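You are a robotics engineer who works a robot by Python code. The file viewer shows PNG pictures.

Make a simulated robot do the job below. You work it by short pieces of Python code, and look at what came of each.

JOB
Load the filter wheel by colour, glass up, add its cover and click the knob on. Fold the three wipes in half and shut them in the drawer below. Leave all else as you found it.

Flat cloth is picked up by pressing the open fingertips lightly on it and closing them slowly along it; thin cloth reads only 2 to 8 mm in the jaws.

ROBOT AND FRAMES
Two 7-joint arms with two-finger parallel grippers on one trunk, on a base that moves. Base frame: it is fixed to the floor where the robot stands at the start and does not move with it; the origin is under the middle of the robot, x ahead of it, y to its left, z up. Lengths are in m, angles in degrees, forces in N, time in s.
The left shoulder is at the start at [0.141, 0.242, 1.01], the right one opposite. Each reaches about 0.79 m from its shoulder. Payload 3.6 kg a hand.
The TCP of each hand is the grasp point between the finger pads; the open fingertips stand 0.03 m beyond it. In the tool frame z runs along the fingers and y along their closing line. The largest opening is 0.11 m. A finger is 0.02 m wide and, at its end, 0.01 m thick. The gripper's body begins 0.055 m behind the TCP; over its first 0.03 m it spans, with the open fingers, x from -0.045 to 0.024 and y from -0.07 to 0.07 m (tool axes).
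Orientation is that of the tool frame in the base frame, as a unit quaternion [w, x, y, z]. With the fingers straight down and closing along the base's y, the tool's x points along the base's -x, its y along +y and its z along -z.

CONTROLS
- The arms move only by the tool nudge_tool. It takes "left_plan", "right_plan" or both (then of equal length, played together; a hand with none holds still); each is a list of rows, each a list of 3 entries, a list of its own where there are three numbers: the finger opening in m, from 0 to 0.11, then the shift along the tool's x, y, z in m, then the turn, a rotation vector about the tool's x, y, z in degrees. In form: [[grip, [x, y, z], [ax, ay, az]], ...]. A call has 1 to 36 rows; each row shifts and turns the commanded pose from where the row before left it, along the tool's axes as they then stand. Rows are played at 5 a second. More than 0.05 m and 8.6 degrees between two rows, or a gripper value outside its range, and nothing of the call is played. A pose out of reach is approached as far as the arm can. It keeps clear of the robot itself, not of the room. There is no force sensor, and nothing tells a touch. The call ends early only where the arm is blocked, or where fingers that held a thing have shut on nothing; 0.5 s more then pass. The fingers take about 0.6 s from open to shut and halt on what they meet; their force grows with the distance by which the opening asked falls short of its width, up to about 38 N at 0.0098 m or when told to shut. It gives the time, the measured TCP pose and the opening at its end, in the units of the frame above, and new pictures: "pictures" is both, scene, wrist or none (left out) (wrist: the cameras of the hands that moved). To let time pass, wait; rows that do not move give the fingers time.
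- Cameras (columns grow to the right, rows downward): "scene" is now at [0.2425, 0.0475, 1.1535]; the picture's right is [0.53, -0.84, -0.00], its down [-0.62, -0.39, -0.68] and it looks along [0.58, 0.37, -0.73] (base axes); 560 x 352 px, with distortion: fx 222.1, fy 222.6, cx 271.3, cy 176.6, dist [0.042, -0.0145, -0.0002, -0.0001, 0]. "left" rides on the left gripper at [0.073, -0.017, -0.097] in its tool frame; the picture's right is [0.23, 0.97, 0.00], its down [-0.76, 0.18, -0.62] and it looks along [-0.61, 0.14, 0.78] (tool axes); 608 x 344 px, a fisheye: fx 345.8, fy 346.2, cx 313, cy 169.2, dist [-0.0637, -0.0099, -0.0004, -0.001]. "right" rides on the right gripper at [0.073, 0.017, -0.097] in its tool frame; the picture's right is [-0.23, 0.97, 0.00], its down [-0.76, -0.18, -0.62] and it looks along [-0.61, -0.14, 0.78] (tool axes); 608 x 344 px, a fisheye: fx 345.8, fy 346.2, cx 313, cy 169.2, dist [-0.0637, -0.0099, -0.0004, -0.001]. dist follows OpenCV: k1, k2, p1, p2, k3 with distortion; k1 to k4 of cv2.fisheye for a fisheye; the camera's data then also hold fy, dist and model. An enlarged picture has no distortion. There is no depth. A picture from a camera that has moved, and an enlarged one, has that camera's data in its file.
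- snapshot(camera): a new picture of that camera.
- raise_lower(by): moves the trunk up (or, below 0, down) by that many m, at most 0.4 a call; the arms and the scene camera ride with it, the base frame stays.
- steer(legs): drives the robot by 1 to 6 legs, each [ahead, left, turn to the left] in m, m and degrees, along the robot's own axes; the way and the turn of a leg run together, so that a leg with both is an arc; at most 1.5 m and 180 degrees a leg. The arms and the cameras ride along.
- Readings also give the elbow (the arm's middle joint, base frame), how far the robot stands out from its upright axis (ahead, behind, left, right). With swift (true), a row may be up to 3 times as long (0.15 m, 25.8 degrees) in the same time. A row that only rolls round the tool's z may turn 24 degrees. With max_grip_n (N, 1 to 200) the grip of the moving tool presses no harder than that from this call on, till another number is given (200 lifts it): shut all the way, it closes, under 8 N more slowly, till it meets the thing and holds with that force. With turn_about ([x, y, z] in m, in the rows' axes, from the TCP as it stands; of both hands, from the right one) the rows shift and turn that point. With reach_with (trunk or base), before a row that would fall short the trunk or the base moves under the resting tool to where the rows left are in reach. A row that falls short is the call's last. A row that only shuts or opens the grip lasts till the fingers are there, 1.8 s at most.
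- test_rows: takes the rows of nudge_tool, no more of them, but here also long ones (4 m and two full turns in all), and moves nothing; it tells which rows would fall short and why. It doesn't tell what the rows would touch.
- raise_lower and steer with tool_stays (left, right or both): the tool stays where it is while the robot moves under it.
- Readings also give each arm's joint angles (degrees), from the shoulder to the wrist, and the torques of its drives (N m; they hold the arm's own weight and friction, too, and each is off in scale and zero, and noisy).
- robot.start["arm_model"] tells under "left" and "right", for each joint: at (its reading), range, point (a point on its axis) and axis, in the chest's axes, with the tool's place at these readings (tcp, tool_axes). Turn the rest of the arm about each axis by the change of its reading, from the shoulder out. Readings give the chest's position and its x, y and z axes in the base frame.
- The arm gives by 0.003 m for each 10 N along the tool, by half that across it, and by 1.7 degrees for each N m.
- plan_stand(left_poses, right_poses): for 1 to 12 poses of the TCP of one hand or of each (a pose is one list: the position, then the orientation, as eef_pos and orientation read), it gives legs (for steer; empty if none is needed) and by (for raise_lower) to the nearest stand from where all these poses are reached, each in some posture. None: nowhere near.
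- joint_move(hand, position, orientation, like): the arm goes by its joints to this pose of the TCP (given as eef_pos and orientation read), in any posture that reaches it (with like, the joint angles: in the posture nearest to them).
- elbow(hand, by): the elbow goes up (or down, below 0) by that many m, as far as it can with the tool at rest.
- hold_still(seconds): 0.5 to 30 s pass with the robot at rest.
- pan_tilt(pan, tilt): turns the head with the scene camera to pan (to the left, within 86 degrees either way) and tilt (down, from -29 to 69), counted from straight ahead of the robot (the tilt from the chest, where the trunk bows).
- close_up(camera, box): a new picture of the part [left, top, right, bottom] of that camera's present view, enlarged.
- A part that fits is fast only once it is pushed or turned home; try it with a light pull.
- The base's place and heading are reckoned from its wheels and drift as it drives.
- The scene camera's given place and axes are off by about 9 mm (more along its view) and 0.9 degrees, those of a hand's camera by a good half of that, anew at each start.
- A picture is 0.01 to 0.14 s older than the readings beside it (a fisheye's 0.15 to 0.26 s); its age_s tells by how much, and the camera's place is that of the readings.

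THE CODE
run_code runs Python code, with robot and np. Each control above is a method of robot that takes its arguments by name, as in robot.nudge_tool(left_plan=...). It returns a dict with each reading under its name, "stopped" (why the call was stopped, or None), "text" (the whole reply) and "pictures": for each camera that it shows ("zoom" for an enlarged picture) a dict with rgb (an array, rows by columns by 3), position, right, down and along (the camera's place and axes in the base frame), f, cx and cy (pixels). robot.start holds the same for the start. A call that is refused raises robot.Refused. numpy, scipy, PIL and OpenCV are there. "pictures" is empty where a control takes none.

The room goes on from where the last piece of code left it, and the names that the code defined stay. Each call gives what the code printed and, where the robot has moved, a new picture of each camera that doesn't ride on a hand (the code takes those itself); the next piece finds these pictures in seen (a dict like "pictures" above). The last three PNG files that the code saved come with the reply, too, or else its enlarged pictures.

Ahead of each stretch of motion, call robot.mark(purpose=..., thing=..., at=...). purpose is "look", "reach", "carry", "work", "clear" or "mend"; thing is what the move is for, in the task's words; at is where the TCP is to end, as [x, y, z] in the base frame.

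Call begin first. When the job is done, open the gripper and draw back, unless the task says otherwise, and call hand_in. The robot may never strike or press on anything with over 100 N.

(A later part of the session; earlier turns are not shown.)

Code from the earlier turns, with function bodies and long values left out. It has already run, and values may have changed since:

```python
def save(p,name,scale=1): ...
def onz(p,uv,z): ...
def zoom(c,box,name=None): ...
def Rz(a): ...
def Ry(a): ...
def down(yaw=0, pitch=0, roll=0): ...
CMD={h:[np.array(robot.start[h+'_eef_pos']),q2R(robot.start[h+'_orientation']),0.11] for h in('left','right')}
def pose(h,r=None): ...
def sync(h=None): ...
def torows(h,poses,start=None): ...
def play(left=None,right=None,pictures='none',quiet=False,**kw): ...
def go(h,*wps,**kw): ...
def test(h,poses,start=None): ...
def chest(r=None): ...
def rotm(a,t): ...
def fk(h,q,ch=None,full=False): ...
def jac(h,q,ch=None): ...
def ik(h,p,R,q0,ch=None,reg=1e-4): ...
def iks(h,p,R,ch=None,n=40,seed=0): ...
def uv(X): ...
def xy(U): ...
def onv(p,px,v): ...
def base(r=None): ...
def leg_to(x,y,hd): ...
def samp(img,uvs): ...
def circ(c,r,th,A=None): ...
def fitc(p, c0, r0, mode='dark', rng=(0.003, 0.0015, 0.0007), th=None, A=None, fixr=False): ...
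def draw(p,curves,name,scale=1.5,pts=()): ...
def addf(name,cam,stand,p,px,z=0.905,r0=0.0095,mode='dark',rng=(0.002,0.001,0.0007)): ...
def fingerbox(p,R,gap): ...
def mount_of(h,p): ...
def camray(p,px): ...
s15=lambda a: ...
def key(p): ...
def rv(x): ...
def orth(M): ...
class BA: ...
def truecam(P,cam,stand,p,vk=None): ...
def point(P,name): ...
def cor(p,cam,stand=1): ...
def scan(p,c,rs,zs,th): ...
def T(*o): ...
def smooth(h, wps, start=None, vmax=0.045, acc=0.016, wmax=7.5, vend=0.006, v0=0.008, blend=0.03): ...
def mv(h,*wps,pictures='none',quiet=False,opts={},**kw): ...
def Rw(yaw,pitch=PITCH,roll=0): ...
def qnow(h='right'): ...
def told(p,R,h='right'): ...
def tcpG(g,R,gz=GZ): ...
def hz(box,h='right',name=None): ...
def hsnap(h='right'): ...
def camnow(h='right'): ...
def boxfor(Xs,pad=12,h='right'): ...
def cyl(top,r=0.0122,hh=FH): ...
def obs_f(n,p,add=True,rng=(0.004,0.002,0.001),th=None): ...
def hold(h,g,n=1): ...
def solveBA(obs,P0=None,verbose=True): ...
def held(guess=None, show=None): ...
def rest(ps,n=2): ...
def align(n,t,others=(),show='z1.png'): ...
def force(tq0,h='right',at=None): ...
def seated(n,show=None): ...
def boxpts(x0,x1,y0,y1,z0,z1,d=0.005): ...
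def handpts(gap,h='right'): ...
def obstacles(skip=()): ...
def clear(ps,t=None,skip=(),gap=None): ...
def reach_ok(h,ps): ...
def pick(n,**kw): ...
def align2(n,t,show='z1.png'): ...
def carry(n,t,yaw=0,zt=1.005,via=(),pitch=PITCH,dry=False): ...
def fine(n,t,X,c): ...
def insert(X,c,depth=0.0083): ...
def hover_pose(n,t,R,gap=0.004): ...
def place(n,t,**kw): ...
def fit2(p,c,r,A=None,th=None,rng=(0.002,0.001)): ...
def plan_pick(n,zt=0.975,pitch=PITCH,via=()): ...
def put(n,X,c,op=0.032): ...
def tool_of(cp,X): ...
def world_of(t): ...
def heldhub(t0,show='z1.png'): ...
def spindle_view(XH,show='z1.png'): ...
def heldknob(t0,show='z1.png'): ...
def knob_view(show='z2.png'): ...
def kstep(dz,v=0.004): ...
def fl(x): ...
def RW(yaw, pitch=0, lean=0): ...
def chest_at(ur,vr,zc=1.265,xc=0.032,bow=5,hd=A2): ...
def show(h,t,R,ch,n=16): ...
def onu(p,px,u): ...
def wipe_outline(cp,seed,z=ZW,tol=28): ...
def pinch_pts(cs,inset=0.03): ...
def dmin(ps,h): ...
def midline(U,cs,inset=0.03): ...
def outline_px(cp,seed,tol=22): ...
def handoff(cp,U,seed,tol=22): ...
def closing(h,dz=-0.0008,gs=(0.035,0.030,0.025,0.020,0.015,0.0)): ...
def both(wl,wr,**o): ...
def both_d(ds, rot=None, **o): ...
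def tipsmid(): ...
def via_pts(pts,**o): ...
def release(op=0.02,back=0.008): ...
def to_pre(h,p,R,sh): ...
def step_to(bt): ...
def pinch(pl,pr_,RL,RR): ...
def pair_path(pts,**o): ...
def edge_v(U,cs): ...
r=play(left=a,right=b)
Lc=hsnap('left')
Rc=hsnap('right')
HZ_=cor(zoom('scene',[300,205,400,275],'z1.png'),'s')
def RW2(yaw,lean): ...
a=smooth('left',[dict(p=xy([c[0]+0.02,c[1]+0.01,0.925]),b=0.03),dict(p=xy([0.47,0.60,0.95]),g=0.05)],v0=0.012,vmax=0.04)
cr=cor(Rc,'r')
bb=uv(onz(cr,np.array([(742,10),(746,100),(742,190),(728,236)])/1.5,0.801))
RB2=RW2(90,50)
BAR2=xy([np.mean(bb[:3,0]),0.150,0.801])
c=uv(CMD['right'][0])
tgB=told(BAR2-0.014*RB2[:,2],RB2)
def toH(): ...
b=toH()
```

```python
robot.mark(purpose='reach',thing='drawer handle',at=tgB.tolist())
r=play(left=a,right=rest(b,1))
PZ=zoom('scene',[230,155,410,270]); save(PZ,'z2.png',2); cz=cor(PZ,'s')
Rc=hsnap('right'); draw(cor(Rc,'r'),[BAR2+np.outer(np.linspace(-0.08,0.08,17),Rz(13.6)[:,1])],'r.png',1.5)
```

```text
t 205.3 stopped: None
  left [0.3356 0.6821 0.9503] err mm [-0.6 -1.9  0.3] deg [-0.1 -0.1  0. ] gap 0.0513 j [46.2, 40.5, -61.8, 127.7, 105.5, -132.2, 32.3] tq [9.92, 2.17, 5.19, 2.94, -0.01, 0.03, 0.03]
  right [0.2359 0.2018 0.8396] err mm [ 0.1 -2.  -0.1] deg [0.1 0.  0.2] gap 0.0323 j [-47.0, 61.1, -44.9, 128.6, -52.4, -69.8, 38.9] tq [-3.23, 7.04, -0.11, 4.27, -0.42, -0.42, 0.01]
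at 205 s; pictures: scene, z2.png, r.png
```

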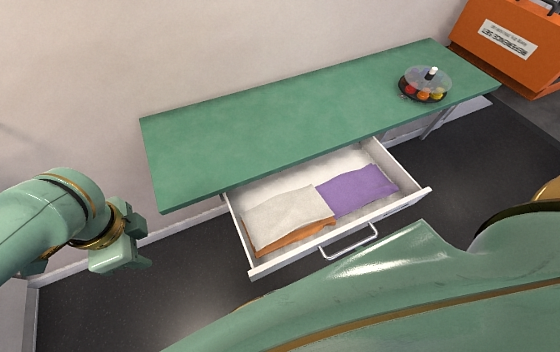

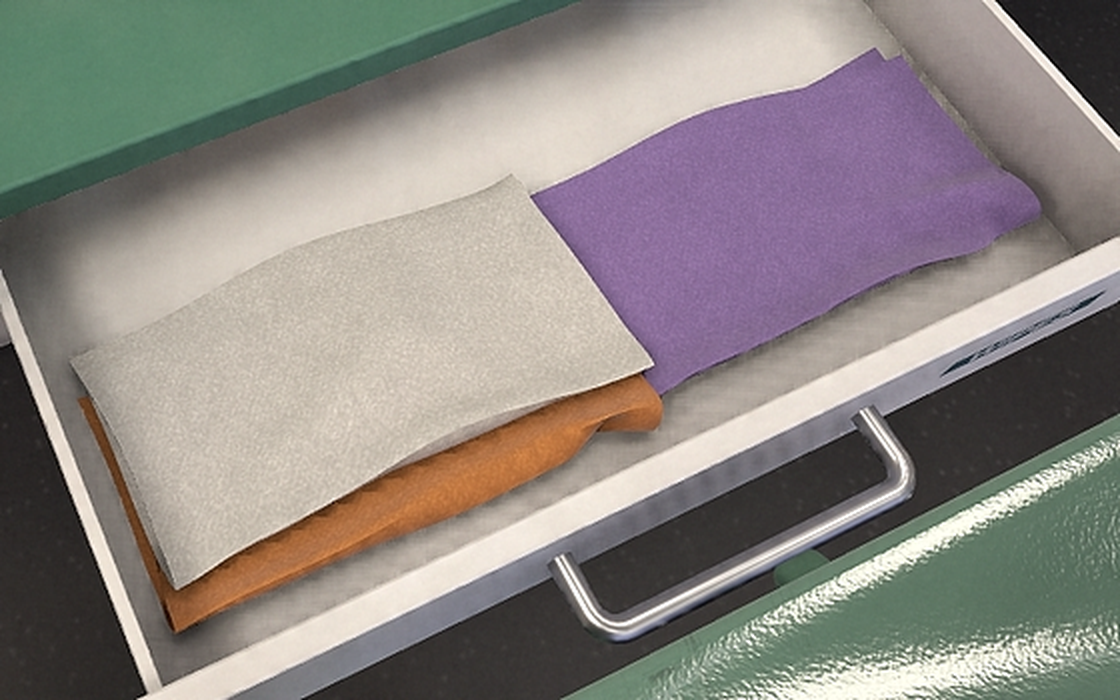

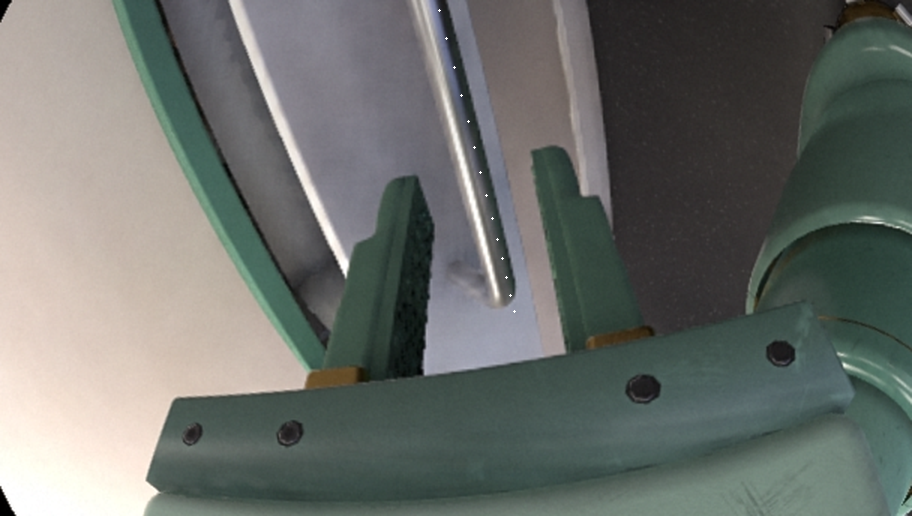

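```python
upv=RB2[:,1]*np.sign(RB2[2,1]); tg=tgB+0.003*upv
ps=smooth('right',[dict(p=tg,g=0.03)])
r=play(right=ps+[(tg,RB2,0.0)],max_grip_n=18); tq=r['right_joint torques']; pm1=pose('right')[0]
assert 0.008<r['right_finger_gap']<0.014
EU=Rz(13.5)[:,0]
ps=smooth('right',[dict(p=tg+0.205*EU,b=0),dict(p=tg+0.229*EU,v=0.006)],vmax=0.02,acc=0.005,v0=0.004,vend=0.003); assert reach_ok('right',ps)
robot.mark(purpose='work',thing='drawer',at=(tg+0.226*EU).tolist())
r=play(right=rest(ps,1)); print('pushed',(pose('right')[0]-pm1)@EU)
Rc=hsnap('right'); save(Rc,'r.png',1.5); zoom('scene',[200,125,420,262],'z1.png');
```

```text
t 208.0 stopped: None
  right [0.2723 0.2112 0.8138] err mm [ 1.1 -1.1  0.7] deg [ 0.4 -0.2 -0.1] gap 0.0118 j [-39.4, 57.8, -44.0, 124.1, -48.3, -63.8, 34.3] tq [-3.67, 6.65, -0.11, 2.47, 0.16, -0.1, 0.1]
t 211.8 stopped: None
  right [0.4916 0.2642 0.8148] err mm [-2.2 -1.6  1.7] deg [ 0.2 -0.1 -0.3] gap 0.0118 j [-0.1, 50.7, -44.2, 112.7, -6.2, -54.3, 0.9] tq [3.62, 8.07, 3.49, 2.82, -0.15, 0.16, -0.11]
pushed 0.22561332782757346
at 212 s; pictures: scene, r.png, z1.png
```

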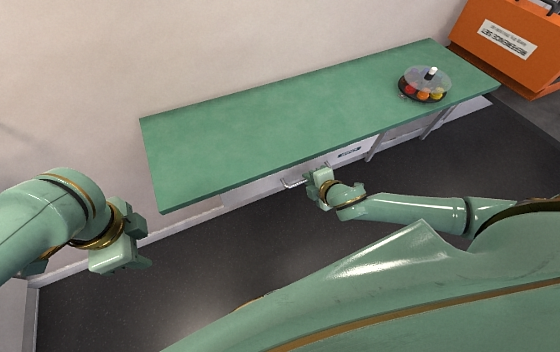

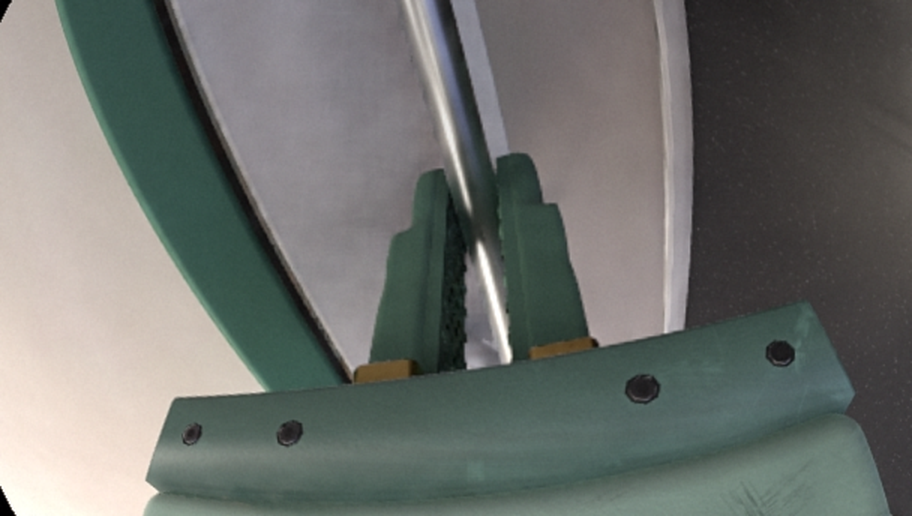

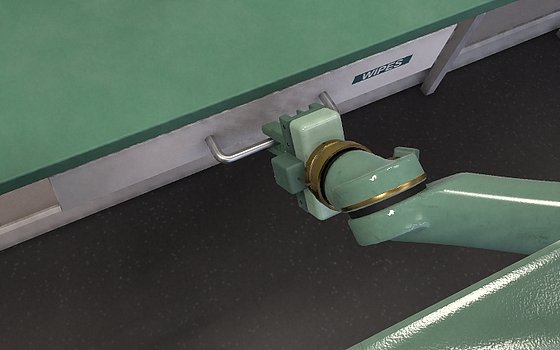

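```python
pe=CMD['right'][0]-0.002*EU
robot.mark(purpose='clear',thing='drawer handle',at=(pe-0.12*RB2[:,2]).tolist())
play(right=[(pe,RB2,0.03),(pe,RB2,0.03)],quiet=True)
r=play(right=rest(smooth('right',[dict(p=pe-0.045*RB2[:,2],b=0.01),dict(p=pe-0.11*RB2[:,2]+[0,0,-0.005],g=0.07)]),1))
Z=zoom('scene',[200,125,420,262],'z1.png'); zoom('scene',[385,52,465,112],'z2.png'); zoom('scene',[400,0,560,130],'z3.png')
Rc=hsnap('right'); save(Rc,'r0.png',1.5); cz=cor(Z,'s')
```

```text
t 213.7 stopped: None
  right [0.4096 0.2448 0.879 ] err mm [-0.4 -0.7  0.2] deg [ 0.  0. -0.] gap 0.0699 j [-16.7, 62.7, -39.8, 134.6, -9.7, -66.7, 11.8] tq [2.34, 9.3, 2.99, 4.5, -0.54, -0.11, 0.03]
at 214 s; pictures: scene, z2.png, z3.png, r0.png
```

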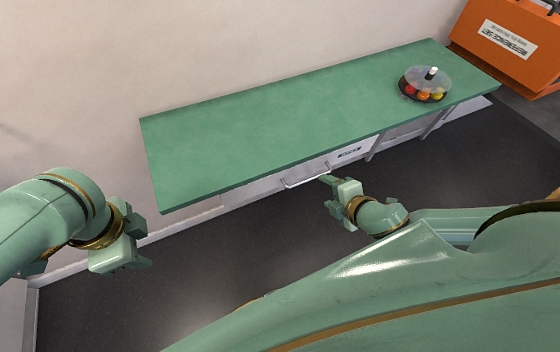

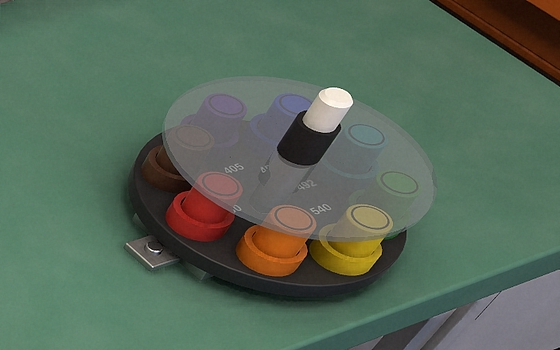

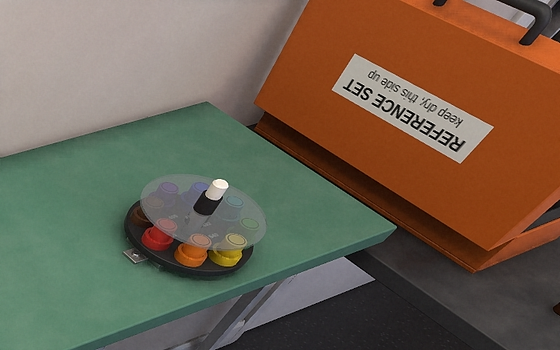

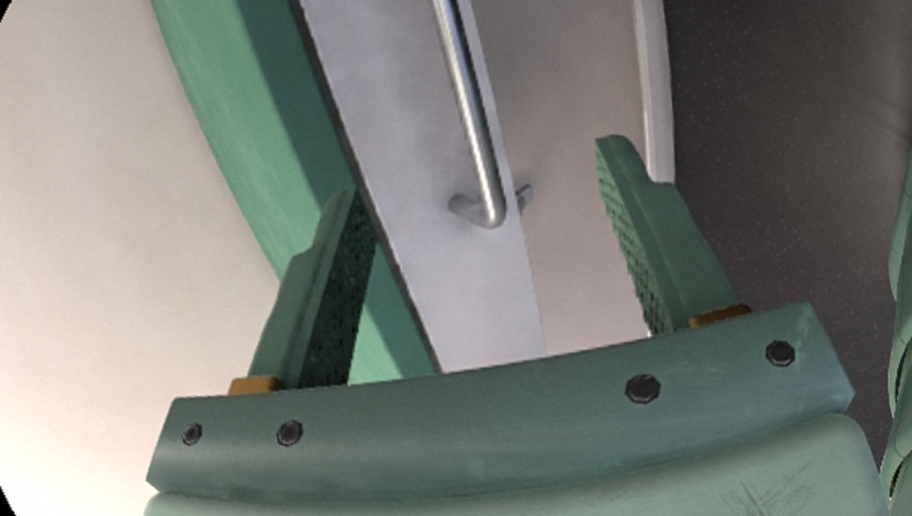

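```python
cr=cor(Rc,'r')
print(uv(onz(cr,np.array([(447,15),(470,100),(490,180)])/1.5,0.804)),'start: 0.5465, drift about -0.003')
Zh=zoom('scene',[270,145,350,200],'z1.png'); ch_=cor(Zh,'s')
draw(ch_,[xy([0.5435,0.150,0.801])+np.outer(np.linspace(-0.075,0.075,16),Rz(13.4)[:,1])],'z1.png',1.5)
```

```text
[[0.542  0.1198 0.804 ]
 [0.5401 0.1607 0.804 ]
 [0.5387 0.2032 0.804 ]] start: 0.5465, drift about -0.003
at 214 s; pictures: z1.png
```

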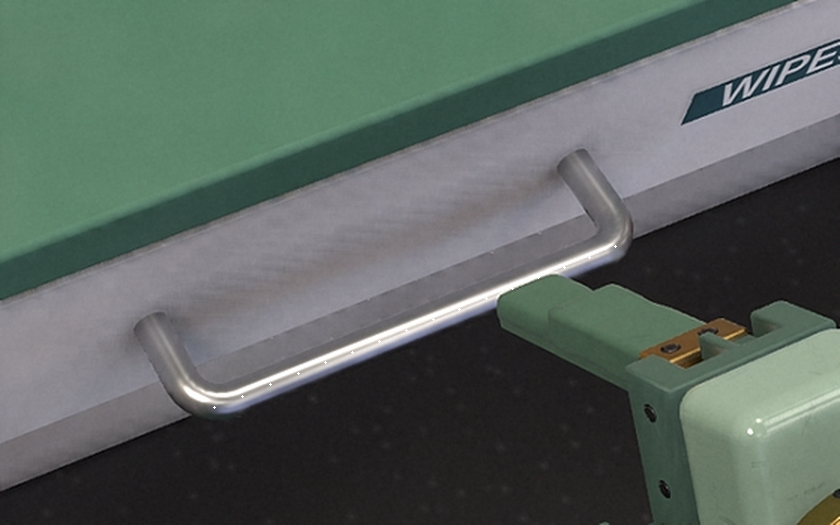

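Request:
hand_in()

```text
Handed in.
```

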